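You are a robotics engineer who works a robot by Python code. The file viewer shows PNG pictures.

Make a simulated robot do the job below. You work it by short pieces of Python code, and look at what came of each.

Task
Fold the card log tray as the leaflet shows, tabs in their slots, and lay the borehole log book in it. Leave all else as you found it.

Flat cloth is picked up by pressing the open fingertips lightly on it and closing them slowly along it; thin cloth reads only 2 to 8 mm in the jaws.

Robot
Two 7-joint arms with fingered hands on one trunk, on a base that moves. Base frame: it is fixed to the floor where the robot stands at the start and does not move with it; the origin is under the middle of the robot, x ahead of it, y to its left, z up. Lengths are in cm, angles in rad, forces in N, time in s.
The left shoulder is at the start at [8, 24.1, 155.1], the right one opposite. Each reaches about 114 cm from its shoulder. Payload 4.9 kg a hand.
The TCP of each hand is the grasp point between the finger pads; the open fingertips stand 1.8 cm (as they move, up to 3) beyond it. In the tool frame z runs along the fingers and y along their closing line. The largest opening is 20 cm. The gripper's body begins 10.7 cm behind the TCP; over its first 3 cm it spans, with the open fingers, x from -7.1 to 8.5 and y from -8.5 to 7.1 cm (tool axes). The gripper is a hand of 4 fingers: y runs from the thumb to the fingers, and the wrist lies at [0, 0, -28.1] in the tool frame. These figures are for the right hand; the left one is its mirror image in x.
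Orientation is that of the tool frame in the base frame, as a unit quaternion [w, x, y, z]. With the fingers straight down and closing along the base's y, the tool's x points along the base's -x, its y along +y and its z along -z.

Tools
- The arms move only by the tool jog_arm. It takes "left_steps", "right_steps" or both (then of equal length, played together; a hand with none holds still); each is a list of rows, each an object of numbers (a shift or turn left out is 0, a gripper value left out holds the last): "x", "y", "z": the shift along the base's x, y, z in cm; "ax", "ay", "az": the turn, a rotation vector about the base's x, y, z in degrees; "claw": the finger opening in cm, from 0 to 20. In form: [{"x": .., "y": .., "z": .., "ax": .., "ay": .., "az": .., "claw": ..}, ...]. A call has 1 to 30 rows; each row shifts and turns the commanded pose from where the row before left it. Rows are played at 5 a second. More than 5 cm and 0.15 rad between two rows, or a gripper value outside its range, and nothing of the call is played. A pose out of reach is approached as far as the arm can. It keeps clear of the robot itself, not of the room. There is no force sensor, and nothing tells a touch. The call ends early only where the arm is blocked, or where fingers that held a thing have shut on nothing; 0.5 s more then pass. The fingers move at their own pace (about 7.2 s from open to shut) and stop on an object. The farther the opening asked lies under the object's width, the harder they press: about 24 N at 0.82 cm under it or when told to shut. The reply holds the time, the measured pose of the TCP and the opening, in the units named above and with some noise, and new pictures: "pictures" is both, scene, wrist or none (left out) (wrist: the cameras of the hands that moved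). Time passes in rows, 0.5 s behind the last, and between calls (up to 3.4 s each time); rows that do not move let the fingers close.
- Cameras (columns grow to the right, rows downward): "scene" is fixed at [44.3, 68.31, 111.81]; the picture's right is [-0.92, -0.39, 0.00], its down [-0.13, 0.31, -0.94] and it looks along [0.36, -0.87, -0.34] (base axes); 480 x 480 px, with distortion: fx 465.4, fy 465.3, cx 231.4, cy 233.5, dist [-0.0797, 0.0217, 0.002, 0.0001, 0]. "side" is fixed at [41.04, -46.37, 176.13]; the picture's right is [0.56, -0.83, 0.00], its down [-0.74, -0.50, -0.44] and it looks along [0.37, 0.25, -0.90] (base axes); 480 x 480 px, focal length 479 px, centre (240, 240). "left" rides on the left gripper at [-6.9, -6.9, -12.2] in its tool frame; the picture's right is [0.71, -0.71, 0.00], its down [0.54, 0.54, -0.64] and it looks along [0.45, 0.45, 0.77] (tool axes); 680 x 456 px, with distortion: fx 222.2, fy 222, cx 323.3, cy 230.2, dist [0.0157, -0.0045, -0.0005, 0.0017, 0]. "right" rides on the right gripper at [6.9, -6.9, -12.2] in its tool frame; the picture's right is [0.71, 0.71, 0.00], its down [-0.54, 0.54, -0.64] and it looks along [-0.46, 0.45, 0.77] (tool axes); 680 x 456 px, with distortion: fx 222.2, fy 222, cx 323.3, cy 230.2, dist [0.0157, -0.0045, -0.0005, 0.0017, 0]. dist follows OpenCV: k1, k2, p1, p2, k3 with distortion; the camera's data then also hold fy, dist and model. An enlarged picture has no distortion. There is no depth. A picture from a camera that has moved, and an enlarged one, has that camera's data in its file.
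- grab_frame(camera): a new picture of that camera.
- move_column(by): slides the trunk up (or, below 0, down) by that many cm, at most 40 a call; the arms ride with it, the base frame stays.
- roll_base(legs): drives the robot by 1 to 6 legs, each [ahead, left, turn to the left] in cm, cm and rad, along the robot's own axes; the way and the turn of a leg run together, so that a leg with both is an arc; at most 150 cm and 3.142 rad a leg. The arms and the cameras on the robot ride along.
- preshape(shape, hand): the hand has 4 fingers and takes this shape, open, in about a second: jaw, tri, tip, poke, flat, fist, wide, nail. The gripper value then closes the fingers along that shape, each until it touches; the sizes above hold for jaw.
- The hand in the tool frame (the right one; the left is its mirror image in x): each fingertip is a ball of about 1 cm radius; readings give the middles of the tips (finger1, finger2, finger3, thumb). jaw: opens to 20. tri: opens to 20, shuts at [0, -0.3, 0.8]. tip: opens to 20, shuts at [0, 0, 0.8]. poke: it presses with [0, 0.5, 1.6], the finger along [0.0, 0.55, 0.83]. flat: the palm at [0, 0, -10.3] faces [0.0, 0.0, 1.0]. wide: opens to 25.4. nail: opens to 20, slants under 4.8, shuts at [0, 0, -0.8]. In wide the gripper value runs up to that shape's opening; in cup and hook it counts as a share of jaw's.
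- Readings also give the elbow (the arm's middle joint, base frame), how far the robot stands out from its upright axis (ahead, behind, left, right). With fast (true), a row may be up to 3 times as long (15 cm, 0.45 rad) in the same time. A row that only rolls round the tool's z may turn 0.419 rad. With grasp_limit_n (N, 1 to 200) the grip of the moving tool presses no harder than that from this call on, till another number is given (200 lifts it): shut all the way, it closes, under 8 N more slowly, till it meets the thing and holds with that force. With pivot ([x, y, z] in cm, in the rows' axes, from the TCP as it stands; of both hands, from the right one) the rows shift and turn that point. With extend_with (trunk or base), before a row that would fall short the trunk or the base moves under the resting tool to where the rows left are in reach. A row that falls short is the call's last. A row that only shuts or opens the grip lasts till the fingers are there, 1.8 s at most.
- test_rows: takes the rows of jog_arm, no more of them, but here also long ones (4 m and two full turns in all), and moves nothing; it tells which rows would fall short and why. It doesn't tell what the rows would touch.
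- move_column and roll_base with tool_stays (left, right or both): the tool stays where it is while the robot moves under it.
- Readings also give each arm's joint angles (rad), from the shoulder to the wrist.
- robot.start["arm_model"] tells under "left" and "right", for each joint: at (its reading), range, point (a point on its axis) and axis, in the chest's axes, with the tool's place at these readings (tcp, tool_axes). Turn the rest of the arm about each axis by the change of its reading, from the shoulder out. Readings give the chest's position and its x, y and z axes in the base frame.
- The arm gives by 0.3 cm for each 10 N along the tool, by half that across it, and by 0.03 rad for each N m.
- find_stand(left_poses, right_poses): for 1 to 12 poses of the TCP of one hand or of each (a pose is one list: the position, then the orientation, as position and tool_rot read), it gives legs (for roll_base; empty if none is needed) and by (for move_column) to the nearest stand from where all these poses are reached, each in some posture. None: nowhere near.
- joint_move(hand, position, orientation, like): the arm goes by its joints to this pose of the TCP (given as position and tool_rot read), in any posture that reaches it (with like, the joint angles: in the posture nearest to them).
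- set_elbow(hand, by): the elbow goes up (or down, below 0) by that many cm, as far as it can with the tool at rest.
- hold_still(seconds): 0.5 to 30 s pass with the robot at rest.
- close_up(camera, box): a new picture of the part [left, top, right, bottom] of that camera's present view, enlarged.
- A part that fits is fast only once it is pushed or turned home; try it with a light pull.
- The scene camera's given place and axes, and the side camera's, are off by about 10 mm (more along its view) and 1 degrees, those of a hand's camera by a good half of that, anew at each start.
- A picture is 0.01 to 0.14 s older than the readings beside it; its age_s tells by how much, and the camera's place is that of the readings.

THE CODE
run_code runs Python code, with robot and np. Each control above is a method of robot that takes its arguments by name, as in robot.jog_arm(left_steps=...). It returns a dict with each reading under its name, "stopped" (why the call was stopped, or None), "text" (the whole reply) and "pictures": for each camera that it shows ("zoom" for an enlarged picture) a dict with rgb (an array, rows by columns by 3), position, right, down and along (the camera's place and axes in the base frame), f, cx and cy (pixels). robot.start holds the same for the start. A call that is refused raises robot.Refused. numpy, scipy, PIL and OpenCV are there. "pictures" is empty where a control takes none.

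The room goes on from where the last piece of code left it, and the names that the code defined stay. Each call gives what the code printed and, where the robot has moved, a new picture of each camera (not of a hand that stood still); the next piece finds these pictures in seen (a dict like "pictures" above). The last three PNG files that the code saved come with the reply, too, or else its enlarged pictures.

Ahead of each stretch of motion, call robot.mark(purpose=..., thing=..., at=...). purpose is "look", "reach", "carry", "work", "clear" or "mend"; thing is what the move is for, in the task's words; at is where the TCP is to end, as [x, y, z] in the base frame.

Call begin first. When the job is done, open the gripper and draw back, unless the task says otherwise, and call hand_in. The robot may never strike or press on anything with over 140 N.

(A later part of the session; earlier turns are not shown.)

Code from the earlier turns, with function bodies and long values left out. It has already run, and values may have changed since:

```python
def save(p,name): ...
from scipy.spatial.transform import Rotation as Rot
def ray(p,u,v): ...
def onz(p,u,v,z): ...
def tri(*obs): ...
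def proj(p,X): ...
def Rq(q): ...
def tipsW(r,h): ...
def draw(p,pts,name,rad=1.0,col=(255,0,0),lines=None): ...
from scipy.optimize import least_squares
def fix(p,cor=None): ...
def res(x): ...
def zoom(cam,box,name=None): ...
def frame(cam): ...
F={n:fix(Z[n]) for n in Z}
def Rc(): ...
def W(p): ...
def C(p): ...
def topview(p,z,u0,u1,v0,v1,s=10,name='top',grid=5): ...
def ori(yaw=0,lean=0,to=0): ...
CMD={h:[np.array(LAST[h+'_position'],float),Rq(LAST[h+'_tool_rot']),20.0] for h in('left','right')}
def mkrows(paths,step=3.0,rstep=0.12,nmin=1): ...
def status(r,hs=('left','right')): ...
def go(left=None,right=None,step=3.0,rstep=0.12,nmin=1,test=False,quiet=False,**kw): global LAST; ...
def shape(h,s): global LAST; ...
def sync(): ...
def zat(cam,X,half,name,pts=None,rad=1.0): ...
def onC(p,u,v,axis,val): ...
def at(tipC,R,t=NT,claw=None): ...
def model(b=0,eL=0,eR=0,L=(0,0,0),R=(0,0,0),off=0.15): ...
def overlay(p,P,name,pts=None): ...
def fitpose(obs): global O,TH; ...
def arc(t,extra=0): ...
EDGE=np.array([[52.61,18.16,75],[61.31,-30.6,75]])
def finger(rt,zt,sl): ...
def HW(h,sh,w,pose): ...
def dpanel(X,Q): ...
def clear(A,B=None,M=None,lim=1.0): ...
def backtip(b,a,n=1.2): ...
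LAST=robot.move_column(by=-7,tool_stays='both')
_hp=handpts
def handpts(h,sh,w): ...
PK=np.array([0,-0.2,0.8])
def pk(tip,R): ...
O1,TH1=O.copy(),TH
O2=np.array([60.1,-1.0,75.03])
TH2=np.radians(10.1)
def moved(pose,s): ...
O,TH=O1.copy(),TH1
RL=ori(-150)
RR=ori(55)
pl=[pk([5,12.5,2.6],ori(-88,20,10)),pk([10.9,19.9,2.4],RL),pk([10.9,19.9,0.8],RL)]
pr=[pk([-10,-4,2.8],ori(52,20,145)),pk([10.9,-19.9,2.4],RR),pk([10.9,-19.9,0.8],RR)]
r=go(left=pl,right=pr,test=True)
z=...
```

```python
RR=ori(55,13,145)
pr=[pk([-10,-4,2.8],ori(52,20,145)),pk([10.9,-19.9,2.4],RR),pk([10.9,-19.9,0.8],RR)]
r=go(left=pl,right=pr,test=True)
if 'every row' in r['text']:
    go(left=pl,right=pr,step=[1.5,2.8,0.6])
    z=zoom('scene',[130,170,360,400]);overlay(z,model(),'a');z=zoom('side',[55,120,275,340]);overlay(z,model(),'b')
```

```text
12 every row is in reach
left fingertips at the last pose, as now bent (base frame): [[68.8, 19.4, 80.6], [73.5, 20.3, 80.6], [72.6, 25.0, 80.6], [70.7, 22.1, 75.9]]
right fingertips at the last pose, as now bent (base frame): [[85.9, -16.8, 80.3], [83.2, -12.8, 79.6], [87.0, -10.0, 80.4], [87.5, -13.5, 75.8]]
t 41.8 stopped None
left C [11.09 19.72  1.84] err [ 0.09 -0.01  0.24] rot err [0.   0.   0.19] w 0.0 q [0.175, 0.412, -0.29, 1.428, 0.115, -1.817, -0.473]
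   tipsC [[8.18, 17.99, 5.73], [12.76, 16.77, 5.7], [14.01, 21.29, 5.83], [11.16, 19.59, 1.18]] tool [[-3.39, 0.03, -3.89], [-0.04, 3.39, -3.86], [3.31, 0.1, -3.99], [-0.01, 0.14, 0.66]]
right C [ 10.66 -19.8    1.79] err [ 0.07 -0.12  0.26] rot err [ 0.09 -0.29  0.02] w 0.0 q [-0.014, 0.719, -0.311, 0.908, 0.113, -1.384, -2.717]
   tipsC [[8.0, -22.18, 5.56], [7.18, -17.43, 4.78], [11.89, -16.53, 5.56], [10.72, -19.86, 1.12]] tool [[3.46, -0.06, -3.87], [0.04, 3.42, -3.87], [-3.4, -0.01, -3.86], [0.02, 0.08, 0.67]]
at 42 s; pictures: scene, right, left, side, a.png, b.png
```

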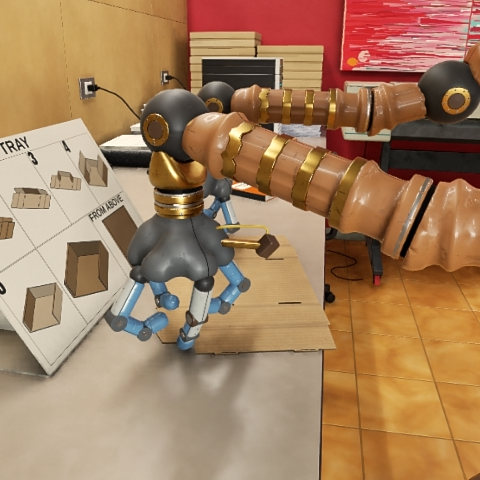

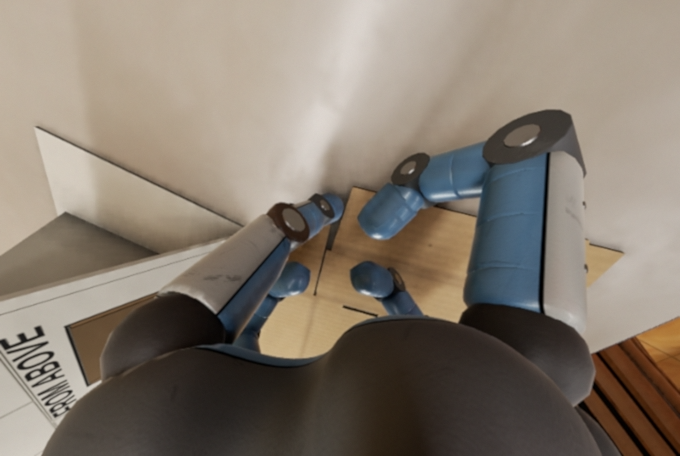

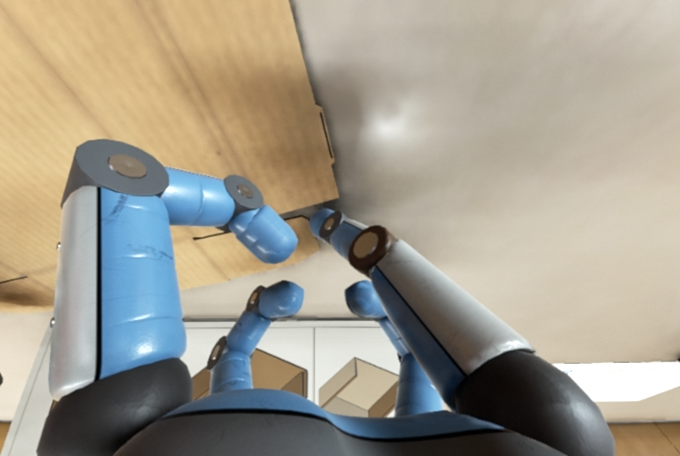

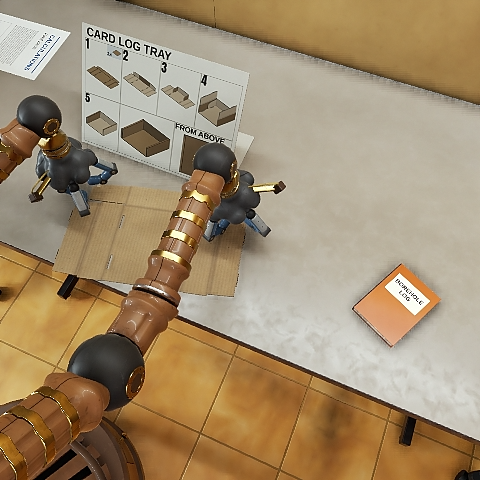

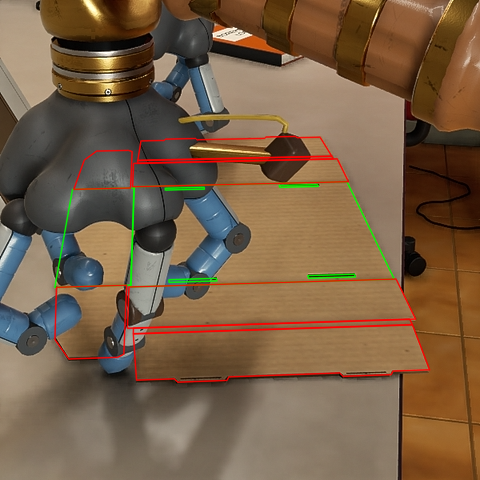

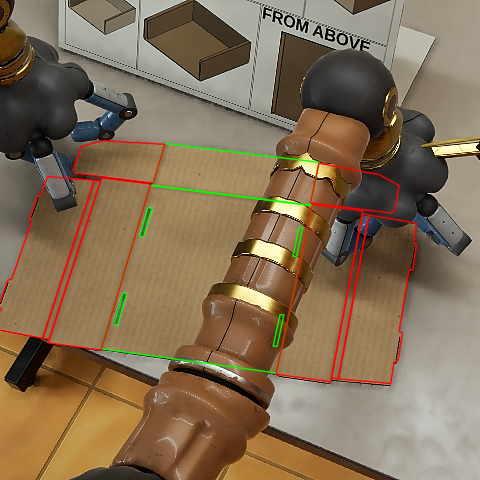

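```python
a=pk([10.3,19.9,0.92],RL);b=pk([10.35,-19.8,0.9],RR)
robot.mark(purpose='work',thing='card log tray blank',at=moved(b,1)[0].tolist())
SS=(.05,.25,.5,.75,1)
go(left=[moved(a,s) for s in SS],right=[moved(b,s) for s in SS],step=[0.5,1,1,1,0.8])
O,TH=O2.copy(),TH2
z=zoom('scene',[160,170,390,400],'a');overlay(z,model(),'a');z=zoom('side',[20,140,240,360],'b');overlay(z,model(),'b')
```

```text
t 46.1 stopped None
left C [ 6.87 19.74  1.92] err [0.1  0.13 0.2 ] rot err [-0.01 -0.11  0.25] w 0.0 q [0.201, 0.333, -0.346, 1.55, 0.113, -1.857, -0.707]
   tipsC [[3.59, 18.86, 5.8], [7.67, 16.45, 5.78], [10.09, 20.47, 5.92], [6.79, 19.76, 1.14]] tool [[-3.39, 0.03, -3.89], [-0.04, 3.39, -3.86], [3.31, 0.1, -3.99], [-0.08, -0.04, 0.78]]
right C [ -4.17 -18.22   1.76] err [ 0.07 -0.1   0.13] rot err [ 0.04 -0.1   0.24] w 0.0 q [0.089, 0.354, -0.305, 1.494, -0.031, -1.646, -2.506]
   tipsC [[-7.37, -19.8, 5.54], [-6.88, -15.01, 4.76], [-2.1, -15.4, 5.53], [-4.12, -18.22, 0.99]] tool [[3.46, -0.06, -3.87], [0.04, 3.42, -3.87], [-3.4, -0.01, -3.86], [-0.04, 0.14, 0.76]]
at 46 s; pictures: scene, right, left, side, a.png, b.png
```

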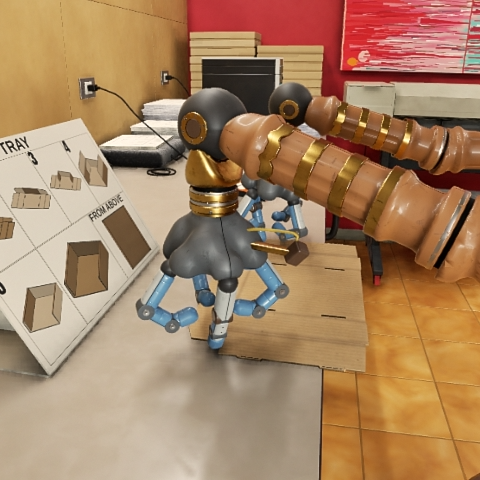

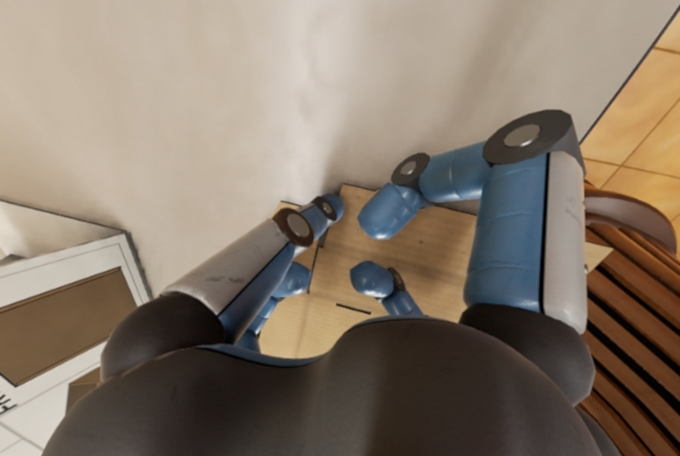

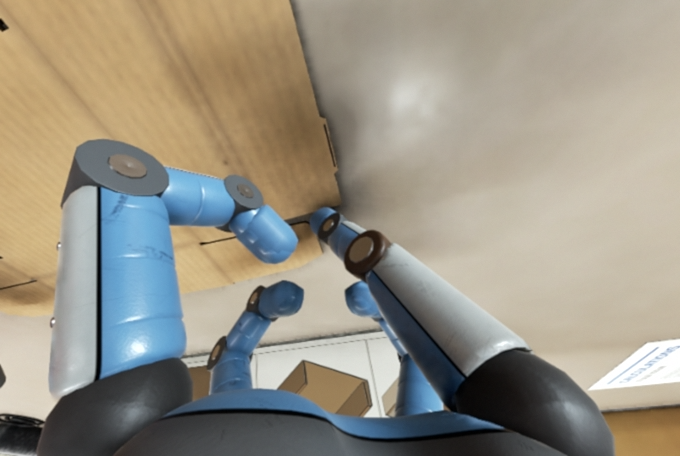

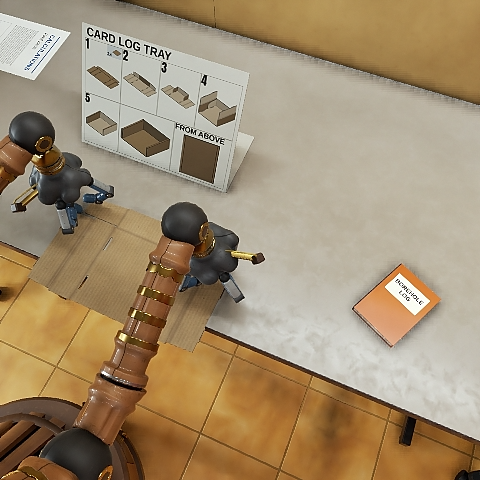

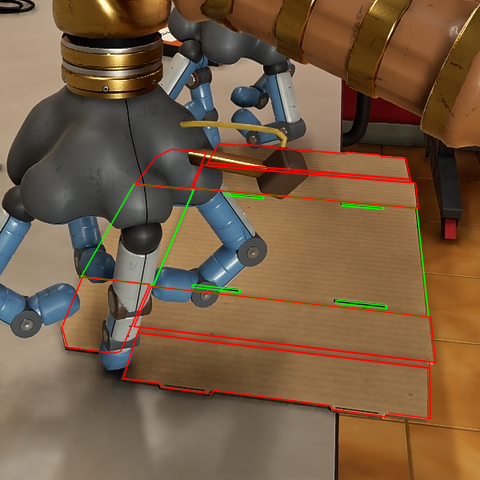

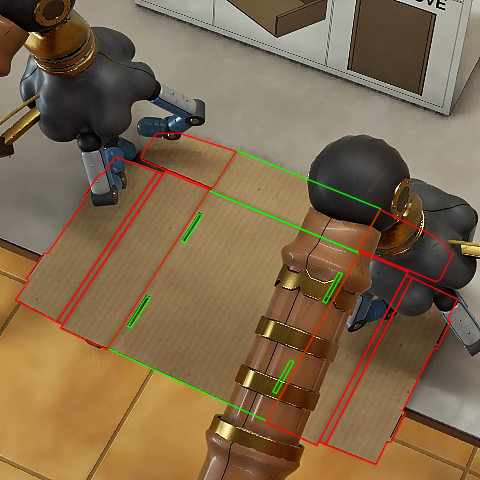

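```python
def thumb(phi,lean,to=None): return ori(phi+90,lean,phi if to is None else to)   # thumb side toward azimuth phi
def backtip(b,a,v=5,n=1.2):
    b=np.radians(b);return np.array([10.08+a*np.cos(b)+n*np.sin(b),v,0.15+a*np.sin(b)-n*np.cos(b)])
RH=ori(70,22,175);hold=pk([-1,-4,1.25],RH);B=HW('right','poke',0,hold);print(clear(B))
print(clear(HW('left','poke',0,pk([14.3,5,1.3],thumb(45,38))),B,lim=2))
seq=[]
for b,l in[(30,38),(50,34),(70,30),(90,26),(110,22),(130,20),(145,20)]:
    p=pk(backtip(b,4.5),thumb(45,l));seq.append(p)
    print(b,backtip(b,4.5),clear(HW('left','poke',0,p),B,model(b,off=0),1.5))
pl=[pk([11,20.3,3],ori(-150)),pk([18,12,3.5],thumb(70,25)),pk([17.6,6.5,1.4],thumb(45,38)),pk([14.3,5,1.3],thumb(45,38))]
pr=[pk([10.8,-20,3],ori(55,13,145)),pk([-8.7,-4,2.8],RH),pk([-8.7,-4,0.4],RH),hold]
go(left=pl+seq,right=pr+[None]*len(seq),test=True);
```

```text
desk:th 0.20
desk:th 0.25
30 [14.58  5.    1.36] desk:th 0.31, back:f1 1.06, back:th -0.00, eL:f1 1.07, eL:th 1.43
50 [13.89  5.    2.83] back:f1 0.99, back:th -0.00, eL:f1 1.03
70 [12.75  5.    3.97] back:f1 1.07, back:th -0.00, eL:f1 1.15
90 [11.28  5.    4.65] back:f1 1.31, back:th -0.00, eL:f1 1.41
110 [9.67 5.   4.79] back:th -0.00
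130 [8.11 5.   4.37] back:th 0.00
145 [7.08 5.   3.71] back:th 0.00
25 left hand would fall short: row 15 (row 15: the arm is stretched; short by 0.5 cm and 0.035 rad; another posture of the arm reaches the last pose; with extend_with the robot looks for a place from which the rows are in reach)
left fingertips at the last pose, as now bent (base frame): [[64.2, 8.2, 83.3], [65.2, 3.7, 84.5], [69.8, 4.4, 83.3], [66.1, 5.0, 78.9]]
right fingertips at the last pose, as now bent (base frame): [[57.3, -8.7, 80.1], [54.7, -4.6, 79.3], [58.3, -1.9, 80.9], [59.5, -5.1, 76.2]]
at 46 s; pictures: scene, side
```

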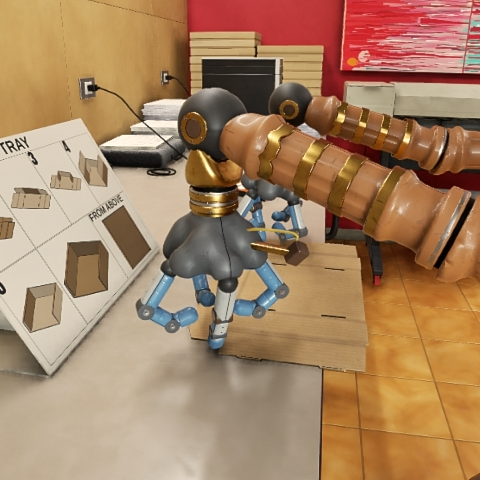

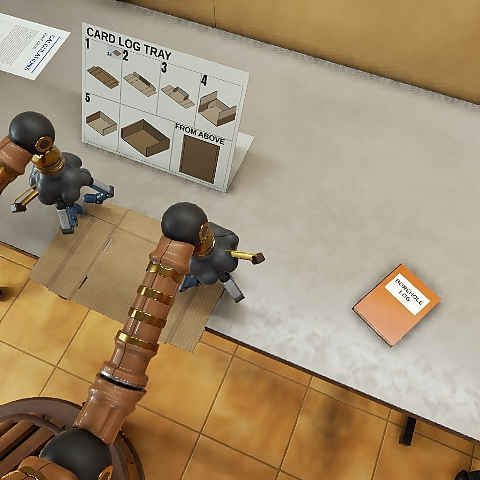

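```python
Rw=thumb(53,35)
pl=[pk([11,20.3,3],ori(-150)),pk([18,12,3.5],thumb(75,25)),pk([17.7,6.5,2.0],Rw),pk([17.5,6.3,1.35],Rw)]
pr=[pk([10.8,-20,3],ori(55,13,145)),pk([-7,-5,3.2],RH),pk([-8.7,-3,1.7],RH),pk([-8.7,-3,0.45],RH)]
print(clear(HW('left','poke',0,pl[1]),lim=3),clear(HW('left','poke',0,pl[2]),lim=3))
robot.mark(purpose='reach',thing='back wall of the card log tray',at=pl[-1][0].tolist())
r=go(left=pl,right=pr,test=True)
if 'every row' in r['text']:
    go(left=pl,right=pr,step=[1.5,3,1.2,0.3])
    z=zoom('scene',[140,170,380,410],'a');zat('scene',W([15,8,2]),6,'b')
```

```text
desk:th 2.45 desk:th 0.95
14 every row is in reach
left fingertips at the last pose, as now bent (base frame): [[74.3, 12.1, 80.4], [76.1, 8.0, 82.3], [80.4, 9.0, 80.4], [76.2, 8.1, 76.5]]
right fingertips at the last pose, as now bent (base frame): [[49.5, -9.0, 79.4], [46.9, -4.9, 78.6], [50.5, -2.2, 80.1], [51.7, -5.4, 75.4]]
t 51.1 stopped None
left C [17.67  6.58  2.11] err [-0.01  0.05 -0.01] rot err [-0.03  0.13 -0.06] w 0.0 q [0.103, 0.813, -0.356, 0.644, 0.827, -1.653, -1.946]
   tipsC [[16.3, 10.39, 5.32], [17.31, 6.16, 7.22], [21.65, 6.35, 5.43], [17.35, 6.3, 1.45]] tool [[-3.39, 0.03, -3.89], [-0.04, 3.39, -3.86], [3.31, 0.1, -3.99], [-0.08, -0.04, 0.78]]
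right C [-9.28 -2.77  1.27] err [-0.11  0.14  0.15] rot err [-0.14 -0.15  0.04] w 0.0 q [-0.005, -0.187, -0.426, 2.058, -0.199, -1.513, -2.585]
   tipsC [[-11.8, -5.91, 4.55], [-13.72, -1.53, 3.6], [-9.62, 0.57, 5.17], [-9.01, -2.76, 0.58]] tool [[3.46, -0.06, -3.87], [0.04, 3.42, -3.87], [-3.4, -0.01, -3.86], [-0.03, 0.02, 0.74]]
at 51 s; pictures: scene, right, left, side, a.png, b.png
```

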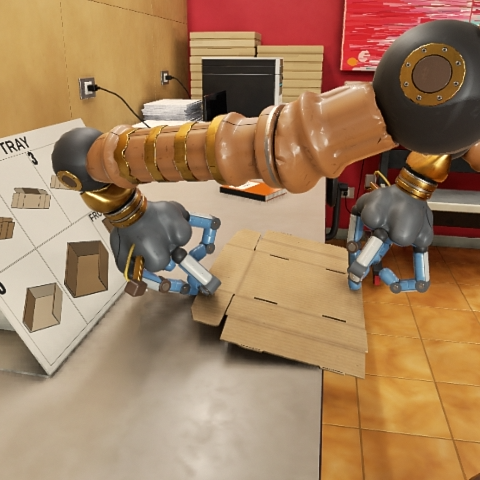

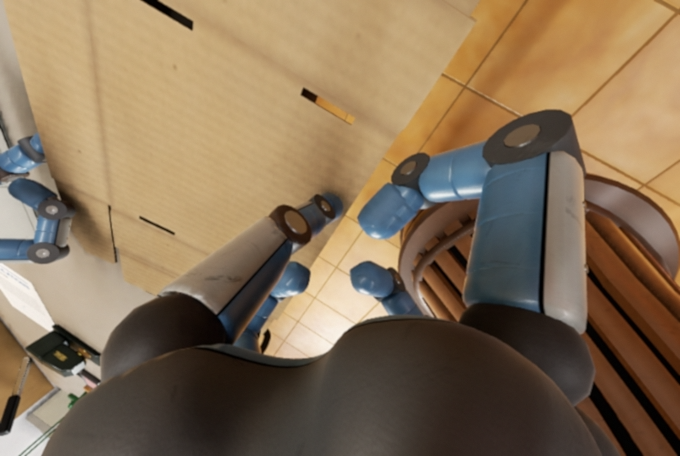

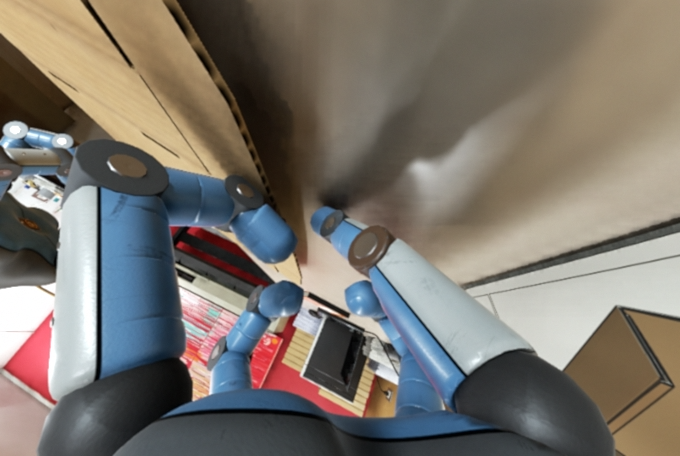

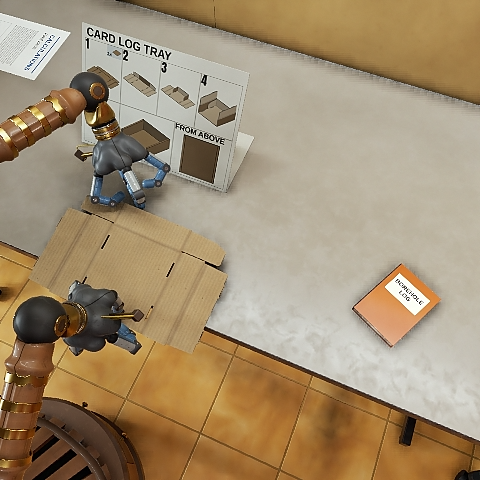

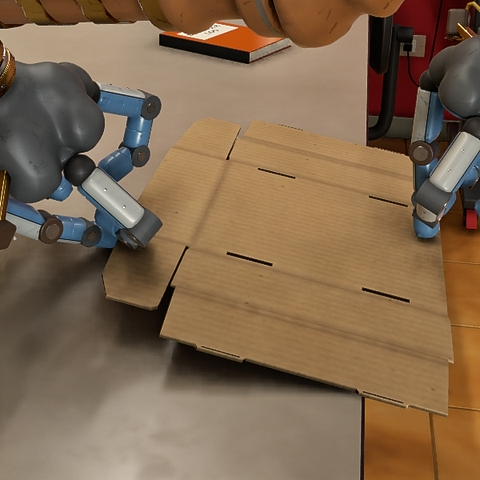

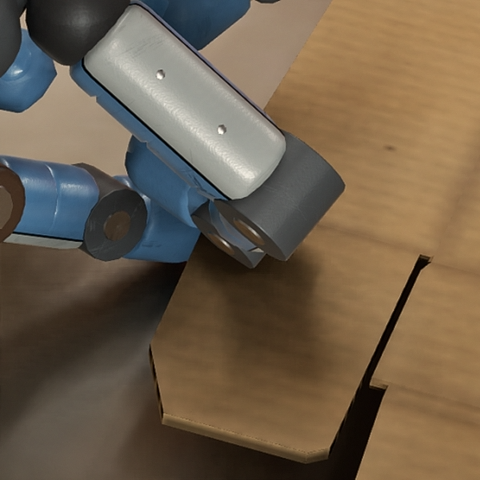

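```python
robot.mark(purpose='reach',thing='back wall of the card log tray',at=pk([14.1,4.8,1.3],Rw)[0].tolist())
go(left=[pk([14.1,4.8,1.3],Rw)],step=0.8,quiet=True)
zat('scene',W([15,8,2]),6,'b')
robot.mark(purpose='reach',thing='base of the card log tray',at=pk([0,-4,0.85],RH)[0].tolist())
go(right=[pk([-8.7,-3,1.4],RH),pk([-6.5,-3.3,2.8],RH),pk([0,-4,2.6],RH),pk([0,-4,0.85],RH)],step=[0.5,1.5,2.5,0.4])
z=zoom('scene',[140,170,380,410],'a');overlay(z,model(33),'a');z=zoom('side',[20,140,240,360],'c');overlay(z,model(33),'c')
```

```text
t 56.1 stopped None
left C [14.26  4.92  1.92] err [-0.01 -0.11 -0.15] rot err [-0.03  0.05  0.1 ] w 0.0 q [0.115, 0.695, -0.363, 0.86, 0.813, -1.707, -1.857]
   tipsC [[12.88, 8.73, 5.12], [13.9, 4.5, 7.03], [18.24, 4.7, 5.24], [14.05, 4.67, 1.02]] tool [[-3.39, 0.03, -3.89], [-0.04, 3.39, -3.86], [3.31, 0.1, -3.99], [-0.02, -0.24, 0.93]]
right C [-0.53 -3.96  2.36] err [-0.06 -0.05  0.84] rot err [-0.36 -0.7  -0.01] w 0.0 q [-0.003, 0.017, -0.421, 1.895, -0.126, -1.532, -2.564]
   tipsC [[-3.08, -7.09, 5.62], [-4.99, -2.71, 4.64], [-0.91, -0.61, 6.25], [-0.36, -3.99, 1.67]] tool [[3.46, -0.06, -3.87], [0.04, 3.42, -3.87], [-3.4, -0.01, -3.86], [0.04, 0.1, 0.7]]
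at 56 s; pictures: scene, right, left, side, b.png, a.png, c.png
```

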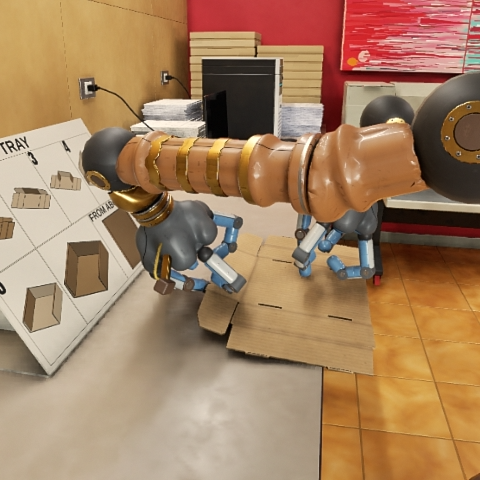

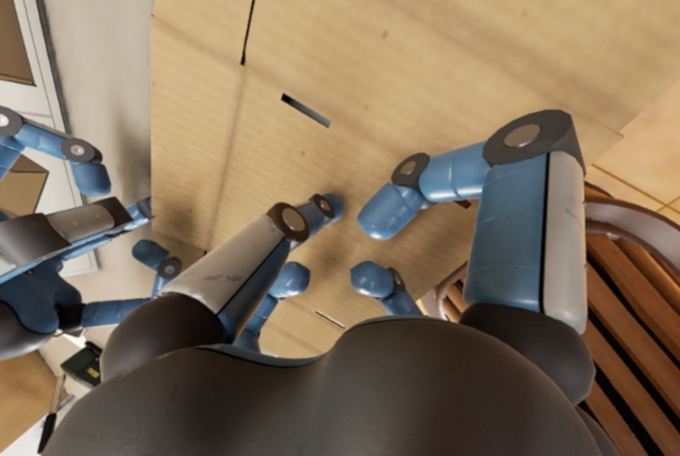

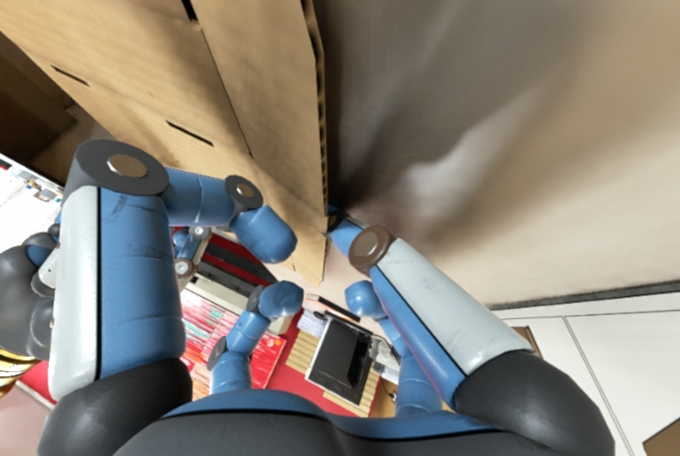

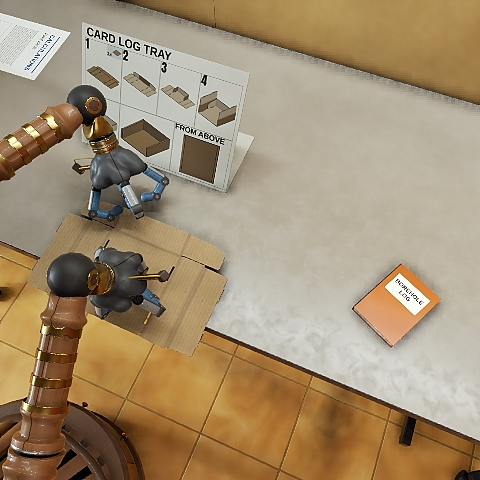

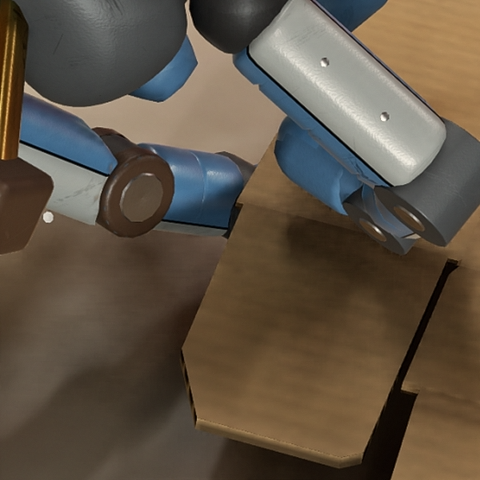

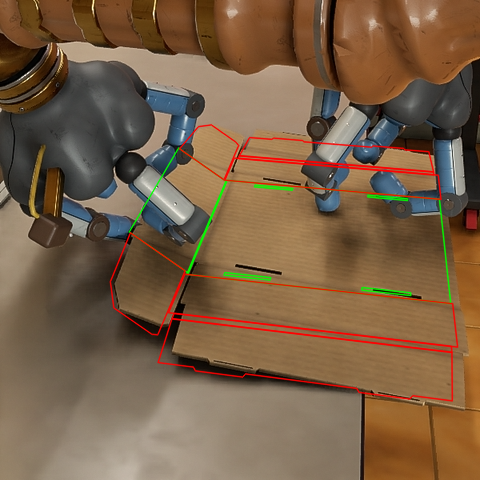

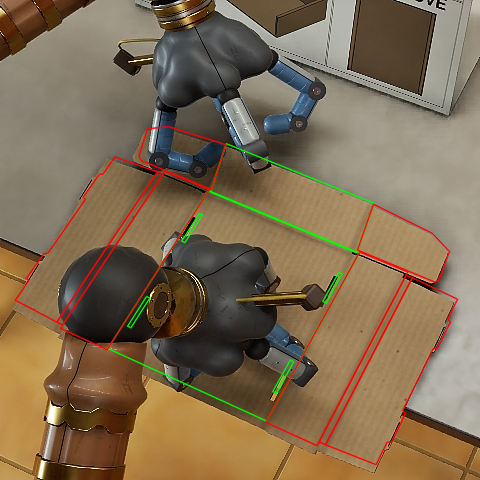

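```python
zoom('scene',[185,205,385,405],'a');zoom('side',[20,170,240,390],'b');
```

```text
at 56 s; pictures: a.png, b.png
```

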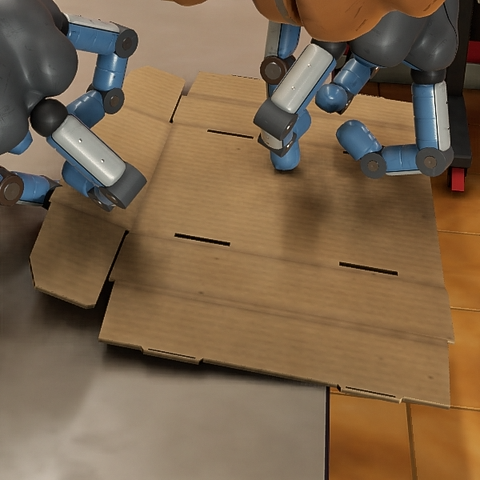

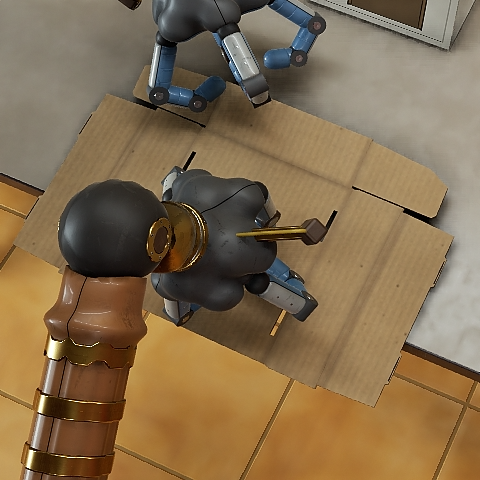

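```python
ST=dict(tilt=0,roll=0,dz=0,b=0,eL=0,eR=0,L0=0,L1=0,L2=0,R0=0,R1=0,R2=0)
def mdl(off=0.15,st=None,**kw):
    s=dict(st or ST);s.update(kw)
    P=model(s['b'],s['eL'],s['eR'],(s['L0'],s['L1'],s['L2']),(s['R0'],s['R1'],s['R2']),off)
    Rr=Rot.from_euler('yx',[-s['tilt'],s['roll']],degrees=True).as_matrix()
    return {k:Q@Rr.T+[0,0,s['dz']] for k,Q in P.items()}
def fitall(obs,free,pose=True):
    "obs: (picture,u,v,panel,index or (i,j),off)"
    global O,TH
    def f(x):
        s=dict(ST);s.update(zip(free,x[3:]));Rr=Rot.from_euler('z',x[2]).as_matrix();r=[];Ms={}
        for p,u,v,k,i,*o in obs:
            o=o[0] if o else .15
            if o not in Ms: Ms[o]=mdl(o,s)
            q=Ms[o][k][np.atleast_1d(i)].mean(0);r+=list(proj(p,np.r_[x[:2],O[2]]+Rr@q)-[u,v])
        return np.r_[r,(x[:3]-[O[0],O[1],TH])*(0.01 if pose else 1e4)]
    s=least_squares(f,[O[0],O[1],TH]+[ST[k] for k in free]);O=np.r_[s.x[:2],O[2]];TH=s.x[2];ST.update(zip(free,[float(a) for a in s.x[3:].round(2)]))
    print('pose',O,np.degrees(TH).round(2),{k:ST[k] for k in free},s.fun[:-3].round(1));print('desk edge',C(EDGE)[:,:2].tolist())
a,b=F['a'],F['b']
fitall([(a,175,235,'slot11',(1,2)),(a,398,273.5,'slot1-1',(1,2)),(a,207,131,'slot-11',(1,2)),(b,194,151,'slot11',(1,2)),(b,335,211,'slot-11',(1,2)),(b,273,335,'slot-1-1',(1,2)),(b,373,139,'back',1),(b,448,189,'eR',3),(a,36,287,'eL',3),(a,148,67,'eR',3),(b,374,406,'R2',1),(a,451,404,'L2',1)],['tilt','roll','dz','b'])
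status(LAST)
for hp,Rr in[([6,-6,1.25],RH),([7,-7,1.25],RH),([6,-7,1.25],ori(80,22,190))]:
  B=HW('right','poke',0,pk(hp,Rr));print(hp)
  for bb,l in[(30,35),(60,32),(90,26),(110,22),(130,20)]:
    print(bb,clear(HW('left','poke',0,pk(backtip(bb,4.5),thumb(53,l))),B,None,1.5),'|',clear(B,None,model(bb,off=0),1.5))
```

```text
pose [59.32 -1.2  75.03] 10.44 {'tilt': 4.22, 'roll': 0.14, 'dz': 0.23, 'b': 11.93} [-0.3  0.2 -0.  -0.3  0.5  0.2  0.4  0.9  0.9 -0.3 -1.1 -0.5  0.4  0.9 -0.1 -1.4 -0.6 -0.5 -0.5  0.   0.   0.7  0.7  0.4]
desk edge [[-3.0873556578169428, 20.25089601947847], [-3.3694232926211667, -29.278368439519873]]
t 56.1 stopped None
left C [15.1   4.89  1.92] err [-0.01 -0.11 -0.15] rot err [-0.03  0.05  0.1 ] w 0.0 q [0.115, 0.695, -0.363, 0.86, 0.813, -1.707, -1.857]
   tipsC [[13.74, 8.7, 5.12], [14.73, 4.47, 7.03], [19.07, 4.65, 5.24], [14.88, 4.63, 1.02]] tool [[-3.39, 0.03, -3.89], [-0.04, 3.39, -3.86], [3.31, 0.1, -3.99], [-0.02, -0.24, 0.93]]
right C [ 0.25 -3.9   2.36] err [-0.06 -0.05  0.84] rot err [-0.37 -0.7  -0.01] w 0.0 q [-0.003, 0.017, -0.421, 1.895, -0.126, -1.532, -2.564]
   tipsC [[-2.32, -7.02, 5.62], [-4.2, -2.62, 4.64], [-0.11, -0.55, 6.25], [0.42, -3.94, 1.67]] tool [[3.46, -0.06, -3.87], [0.04, 3.42, -3.87], [-3.4, -0.01, -3.86], [0.04, 0.1, 0.7]]
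[6, -6, 1.25]
30 desk:th 0.31 | desk:f2 1.29, desk:th 0.20
60  | desk:f2 1.29, desk:th 0.20
90 other:f2 1.21 | desk:f2 1.29, desk:th 0.20
110 other:f2 -0.42 | desk:f2 1.29, desk:th 0.20, back:f3 0.46, back:th 0.19
130 other:f2 -1.95 | desk:f2 1.29, desk:th 0.20, back:f3 -0.92, back:th -1.11, eR:th 1.29
[7, -7, 1.25]
30 desk:th 0.31 | desk:f2 1.29, desk:th 0.20
60  | desk:f2 1.29, desk:th 0.20
90 other:f2 0.57 | desk:f2 1.29, desk:th 0.20, back:f3 1.36, back:th 1.09, eR:th 1.44
110 other:f2 -0.74 | desk:f2 1.29, desk:th 0.20, back:f3 -0.54, back:th -0.75, eR:th 0.24
130 other:f2 -1.50 | desk:f2 1.29, desk:th 0.20, back:f1 1.35, back:f3 -0.38, back:th -1.13, eR:f1 1.36, eR:th 0.45
[6, -7, 1.25]
30 desk:th 0.31 | desk:f2 1.35, desk:th 0.20
60  | desk:f2 1.35, desk:th 0.20
90  | desk:f2 1.35, desk:th 0.20
110 other:f2 0.89 | desk:f2 1.35, desk:th 0.20, back:th 0.04, eR:th 0.66
130 other:f2 -0.73 | desk:f2 1.35, desk:th 0.20, back:f3 -0.10, back:th -1.17, eR:th 0.31
at 56 s; pictures: none, as the robot has not moved
```

```python
RH=ori(80,22,185)
B=HW('right','poke',0,pk([3,-4,1.25],RH))
for bb,l in[(30,35),(60,32),(90,28),(110,26),(130,26)]:
    print(bb,clear(HW('left','poke',0,pk(backtip(bb,4.6,4.6),thumb(53,l))),B,None,1.5),'|',clear(B,None,model(bb,off=0),1.5))
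robot.mark(purpose='work',thing='back wall of the card log tray',at=pk(backtip(55,4.5,4.6),thumb(53,33))[0].tolist())
go(left=[pk([14.3,4.6,1.3],Rw),None,pk(backtip(35,4.4,4.6),Rw),pk(backtip(55,4.5,4.6),thumb(53,33))],right=[pk([0.8,-4,0.8],CMD['right'][1]),pk([3,-4,0.35],RH),None,None],step=[0.3,0.5,0.4,0.4])
def look(n1='a',n2='b',ov=True,c=None,half=None):
    for cam,n,hf in(('scene',n1,17),('side',n2,24)):
        z=zat(cam,W([2,0,2] if c is None else c),half or hf,n)
        if ov: overlay(z,mdl(),n)
ST.update(tilt=0,roll=0,dz=0,b=55);look()
```

```text
30 desk:th 0.36 | desk:f2 1.29, desk:th 0.20
60  | desk:f2 1.29, desk:th 0.20
90  | desk:f2 1.29, desk:th 0.20
110  | desk:f2 1.29, desk:th 0.20
130 other:f2 0.66 | desk:f2 1.29, desk:th 0.20
t 59.4 stopped None
left C [13.78  4.91  3.74] err [-0.02  0.1  -0.19] rot err [ 0.18 -0.39  0.37] w 0.0 q [0.133, 0.635, -0.375, 1.028, 0.778, -1.759, -1.77]
   tipsC [[12.29, 8.6, 7.02], [13.27, 4.32, 8.82], [17.66, 4.6, 7.17], [13.52, 4.54, 3.08]] tool [[-3.39, 0.03, -3.89], [-0.04, 3.39, -3.86], [3.31, 0.1, -3.99], [0.01, 0.03, 0.8]]
right C [ 2.34 -3.89  2.03] err [-0.18  0.1   1.01] rot err [-0.11 -0.54  0.11] w 0.0 q [0.021, 0.051, -0.4, 1.852, -0.024, -1.504, -2.772]
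   tipsC [[0.39, -7.43, 5.29], [-2.27, -3.45, 4.33], [1.39, -0.67, 5.93], [3.11, -3.99, 1.31]] tool [[3.46, -0.06, -3.87], [0.04, 3.42, -3.87], [-3.4, -0.01, -3.86], [0.05, -0.45, 0.96]]
at 59 s; pictures: scene, right, left, side, a.png, b.png
```

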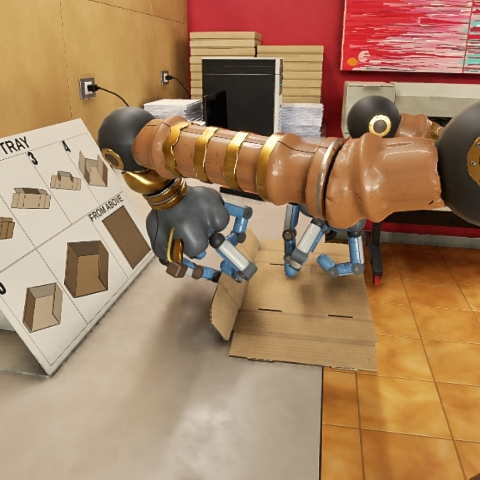

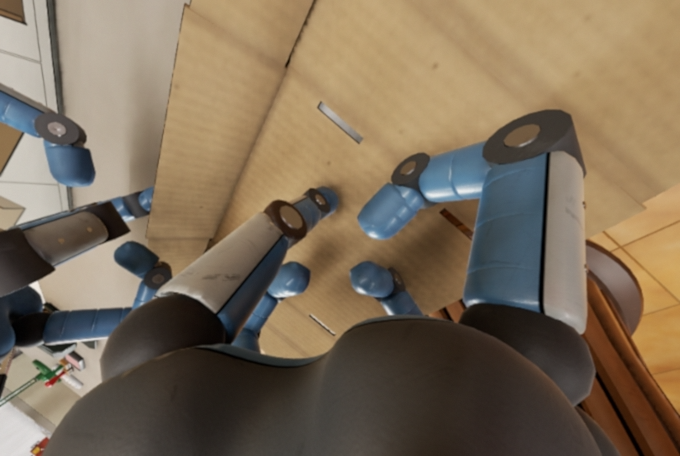

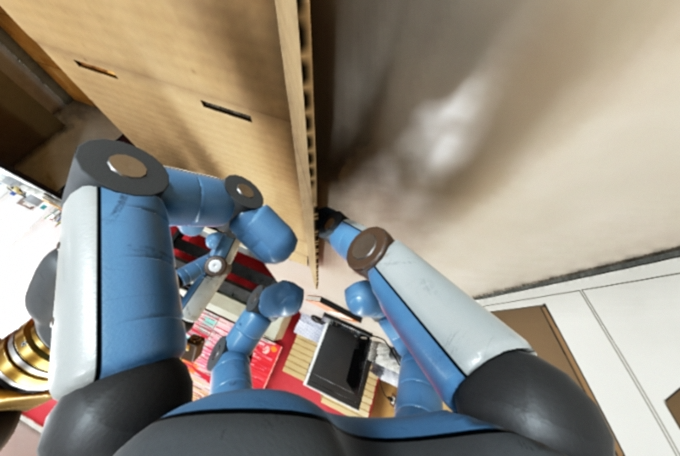

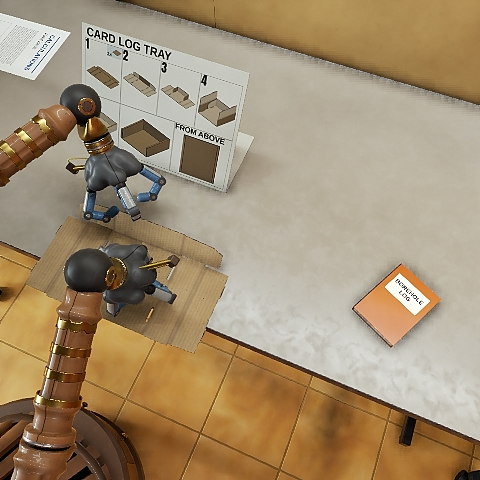

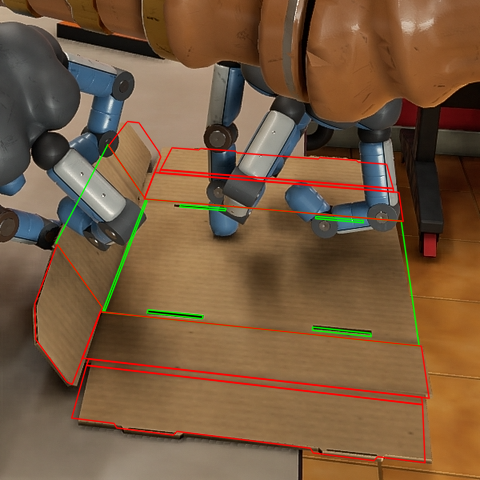

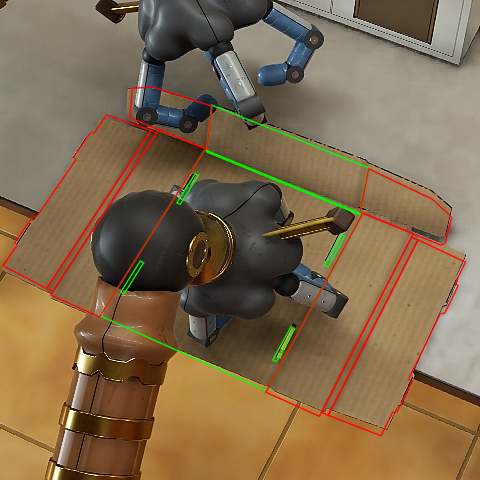

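```python
TH+=np.radians(1.1)
robot.mark(purpose='work',thing='back wall of the card log tray',at=pk(backtip(120,4.6,4.2),thumb(50,26))[0].tolist())
pl=[pk(backtip(b,4.55,4.4),thumb(52,l)) for b,l in[(65,31),(75,30),(85,28),(95,27)]]
go(left=pl,step=0.45)
ST.update(b=92);look()
```

```text
t 61.7 stopped None
left C [10.97  4.63  5.68] err [-0.02  0.09  0.09] rot err [-0.11 -0.33  0.26] w 0.0 q [0.152, 0.541, -0.415, 1.271, 0.691, -1.831, -1.665]
   tipsC [[9.34, 8.09, 9.14], [10.14, 3.66, 10.66], [14.62, 3.98, 9.3], [10.7, 4.36, 5.12]] tool [[-3.39, 0.03, -3.89], [-0.04, 3.39, -3.86], [3.31, 0.1, -3.99], [-0.05, 0.09, 0.67]]
right C [ 2.39 -3.98  2.13] err [-0.05  0.05  1.11] rot err [ 0.06 -0.84  0.22] w 0.0 q [0.021, 0.052, -0.4, 1.85, -0.024, -1.499, -2.773]
   tipsC [[0.37, -7.5, 5.37], [-2.21, -3.47, 4.41], [1.48, -0.76, 6.03], [2.94, -4.1, 1.48]] tool [[3.46, -0.06, -3.87], [0.04, 3.42, -3.87], [-3.4, -0.01, -3.86], [0.09, -0.27, 0.81]]
at 62 s; pictures: scene, left, side, a.png, b.png
```

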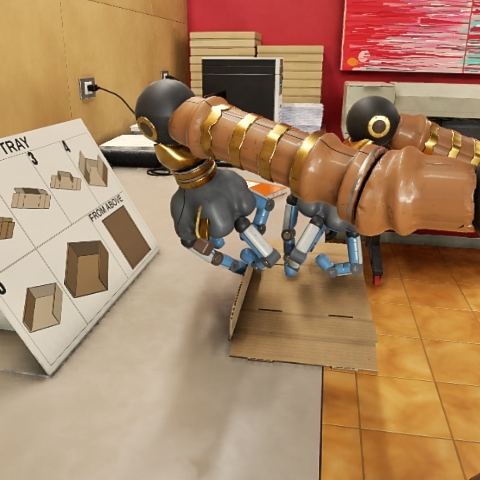

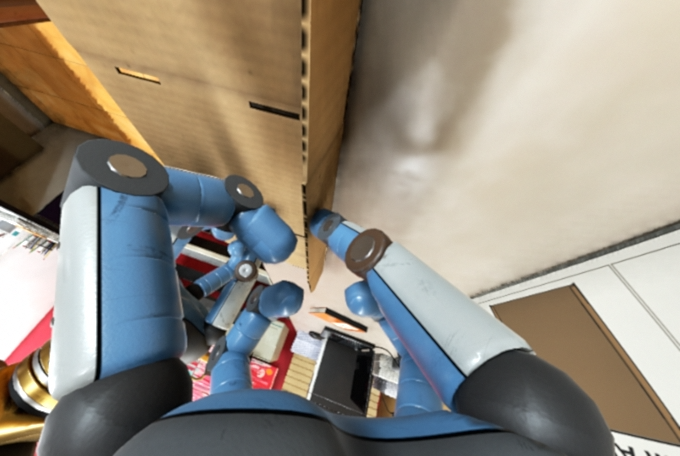

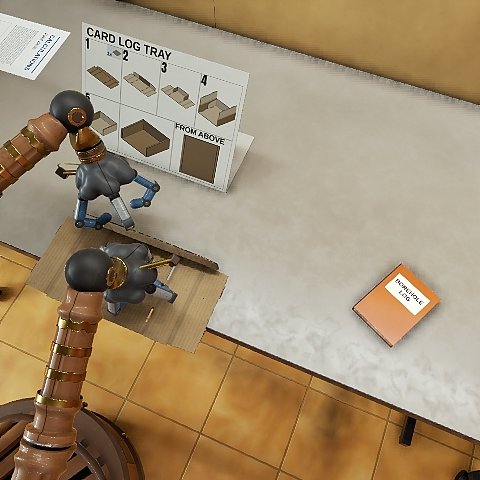

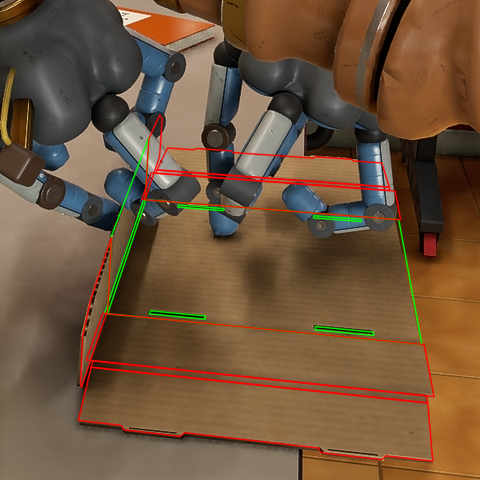

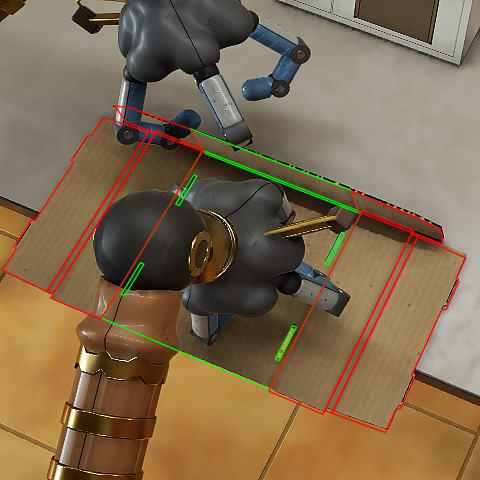

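```python
pl=[pk(backtip(b,4.45,4.4),thumb(52,l)) for b,l in[(105,26),(112,26),(118,26)]]
go(left=pl,step=0.45);ST.update(b=115);z=zat('scene',W([9,13,3]),8,'c');overlay(z,mdl(),'c')
go(left=[pk(backtip(b,4.5,4.4),thumb(52,l)) for b,l in[(100,26),(80,26)]],step=0.8)
ST.update(b=90);look(ov=False)
```

```text
t 63.3 stopped None
left C [9.09 4.45 5.56] err [-0.07 -0.09  0.11] rot err [-0.12 -0.29  0.42] w 0.0 q [0.157, 0.494, -0.428, 1.351, 0.667, -1.85, -1.637]
   tipsC [[7.41, 7.85, 9.05], [8.2, 3.41, 10.51], [12.7, 3.75, 9.21], [8.88, 4.14, 4.86]] tool [[-3.39, 0.03, -3.89], [-0.04, 3.39, -3.86], [3.31, 0.1, -3.99], [0.02, 0.03, 0.79]]
right C [ 2.58 -3.95  2.06] err [0.13 0.09 1.04] rot err [-0.13 -0.96  0.18] w 0.0 q [0.021, 0.054, -0.4, 1.848, -0.024, -1.497, -2.773]
   tipsC [[0.54, -7.45, 5.31], [-2.03, -3.42, 4.33], [1.66, -0.71, 5.95], [3.05, -3.96, 1.21]] tool [[3.46, -0.06, -3.87], [0.04, 3.42, -3.87], [-3.4, -0.01, -3.86], [0.01, -0.11, 0.97]]
t 64.9 stopped None
left C [12.13  4.52  5.24] err [-0.02 -0.02  0.06] rot err [-0.18 -0.14  0.4 ] w 0.0 q [0.143, 0.565, -0.419, 1.229, 0.682, -1.813, -1.672]
   tipsC [[10.46, 7.93, 8.73], [11.26, 3.49, 10.2], [15.76, 3.83, 8.88], [12.02, 4.4, 4.31]] tool [[-3.39, 0.03, -3.89], [-0.04, 3.39, -3.86], [3.31, 0.1, -3.99], [-0.02, -0.26, 0.91]]
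right C [ 2.67 -3.89  2.09] err [0.23 0.15 1.07] rot err [-0.13 -0.96  0.18] w 0.0 q [0.021, 0.054, -0.4, 1.847, -0.024, -1.496, -2.775]
   tipsC [[0.63, -7.39, 5.34], [-1.94, -3.36, 4.36], [1.75, -0.65, 5.98], [3.09, -3.91, 1.41]] tool [[3.46, -0.06, -3.87], [0.04, 3.42, -3.87], [-3.4, -0.01, -3.86], [0.02, -0.13, 0.79]]
at 65 s; pictures: scene, left, side, c.png, a.png, b.png
```

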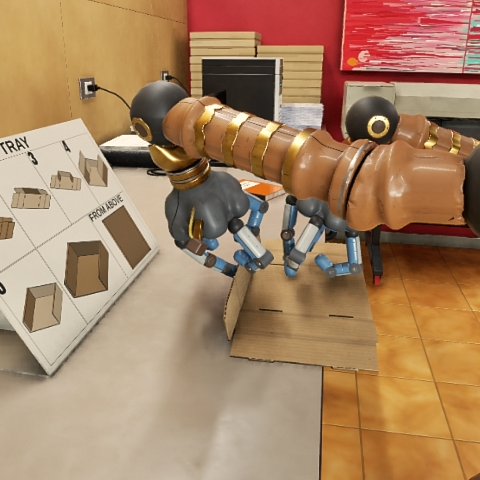

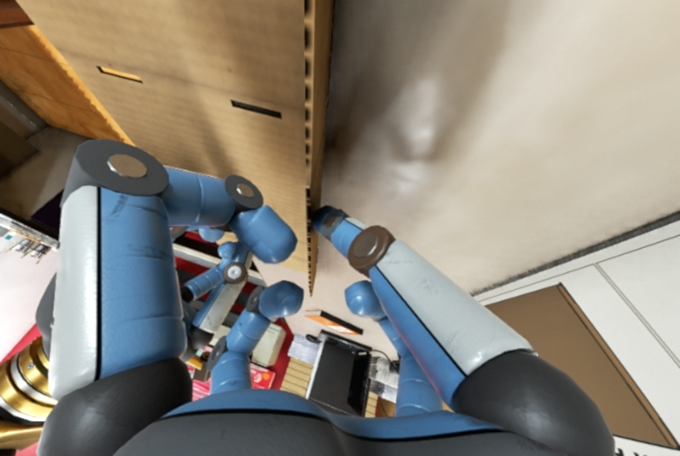

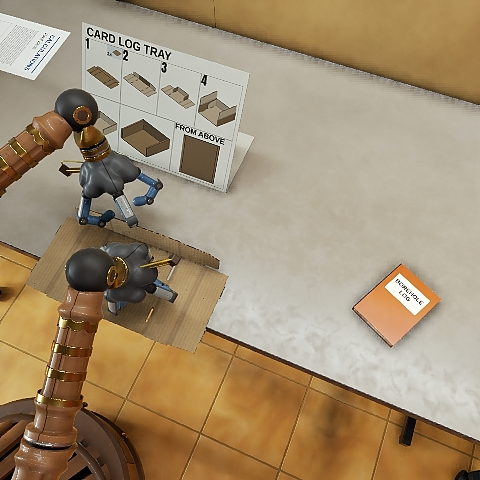

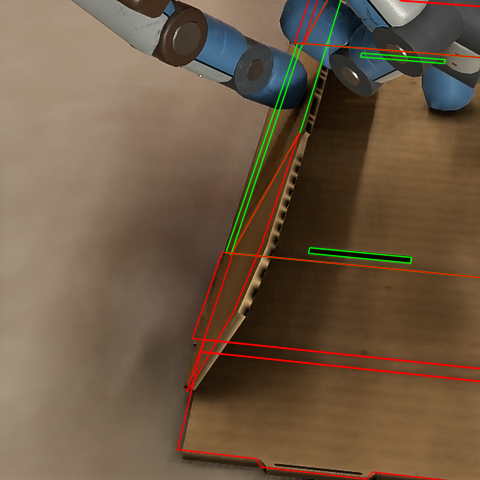

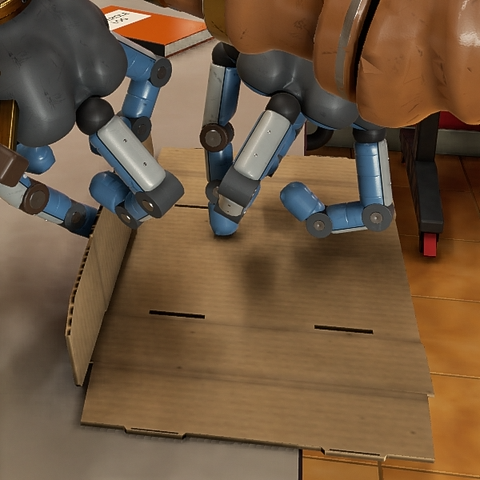

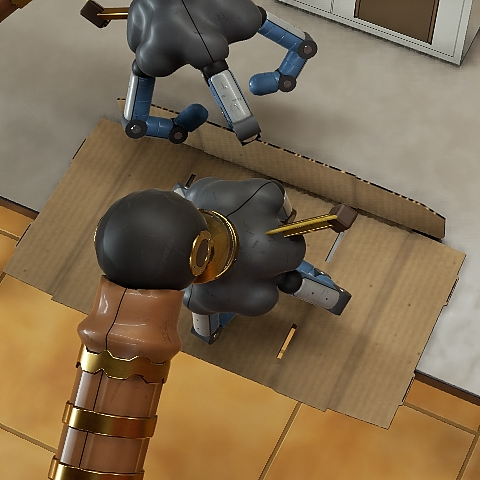

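```python
go(left=[pk(backtip(b,4.4,4.4),thumb(52,l)) for b,l in[(70,28),(60,30)]],step=0.9,quiet=True)
zat('scene',W([10,12,3]),8,'a');zat('side',W([10,-12,3]),9,'b');zat('left',tipsW(LAST,'left')[3],4,'c');
```

```text
at 67 s; pictures: scene, left, side, a.png, b.png, c.png
```

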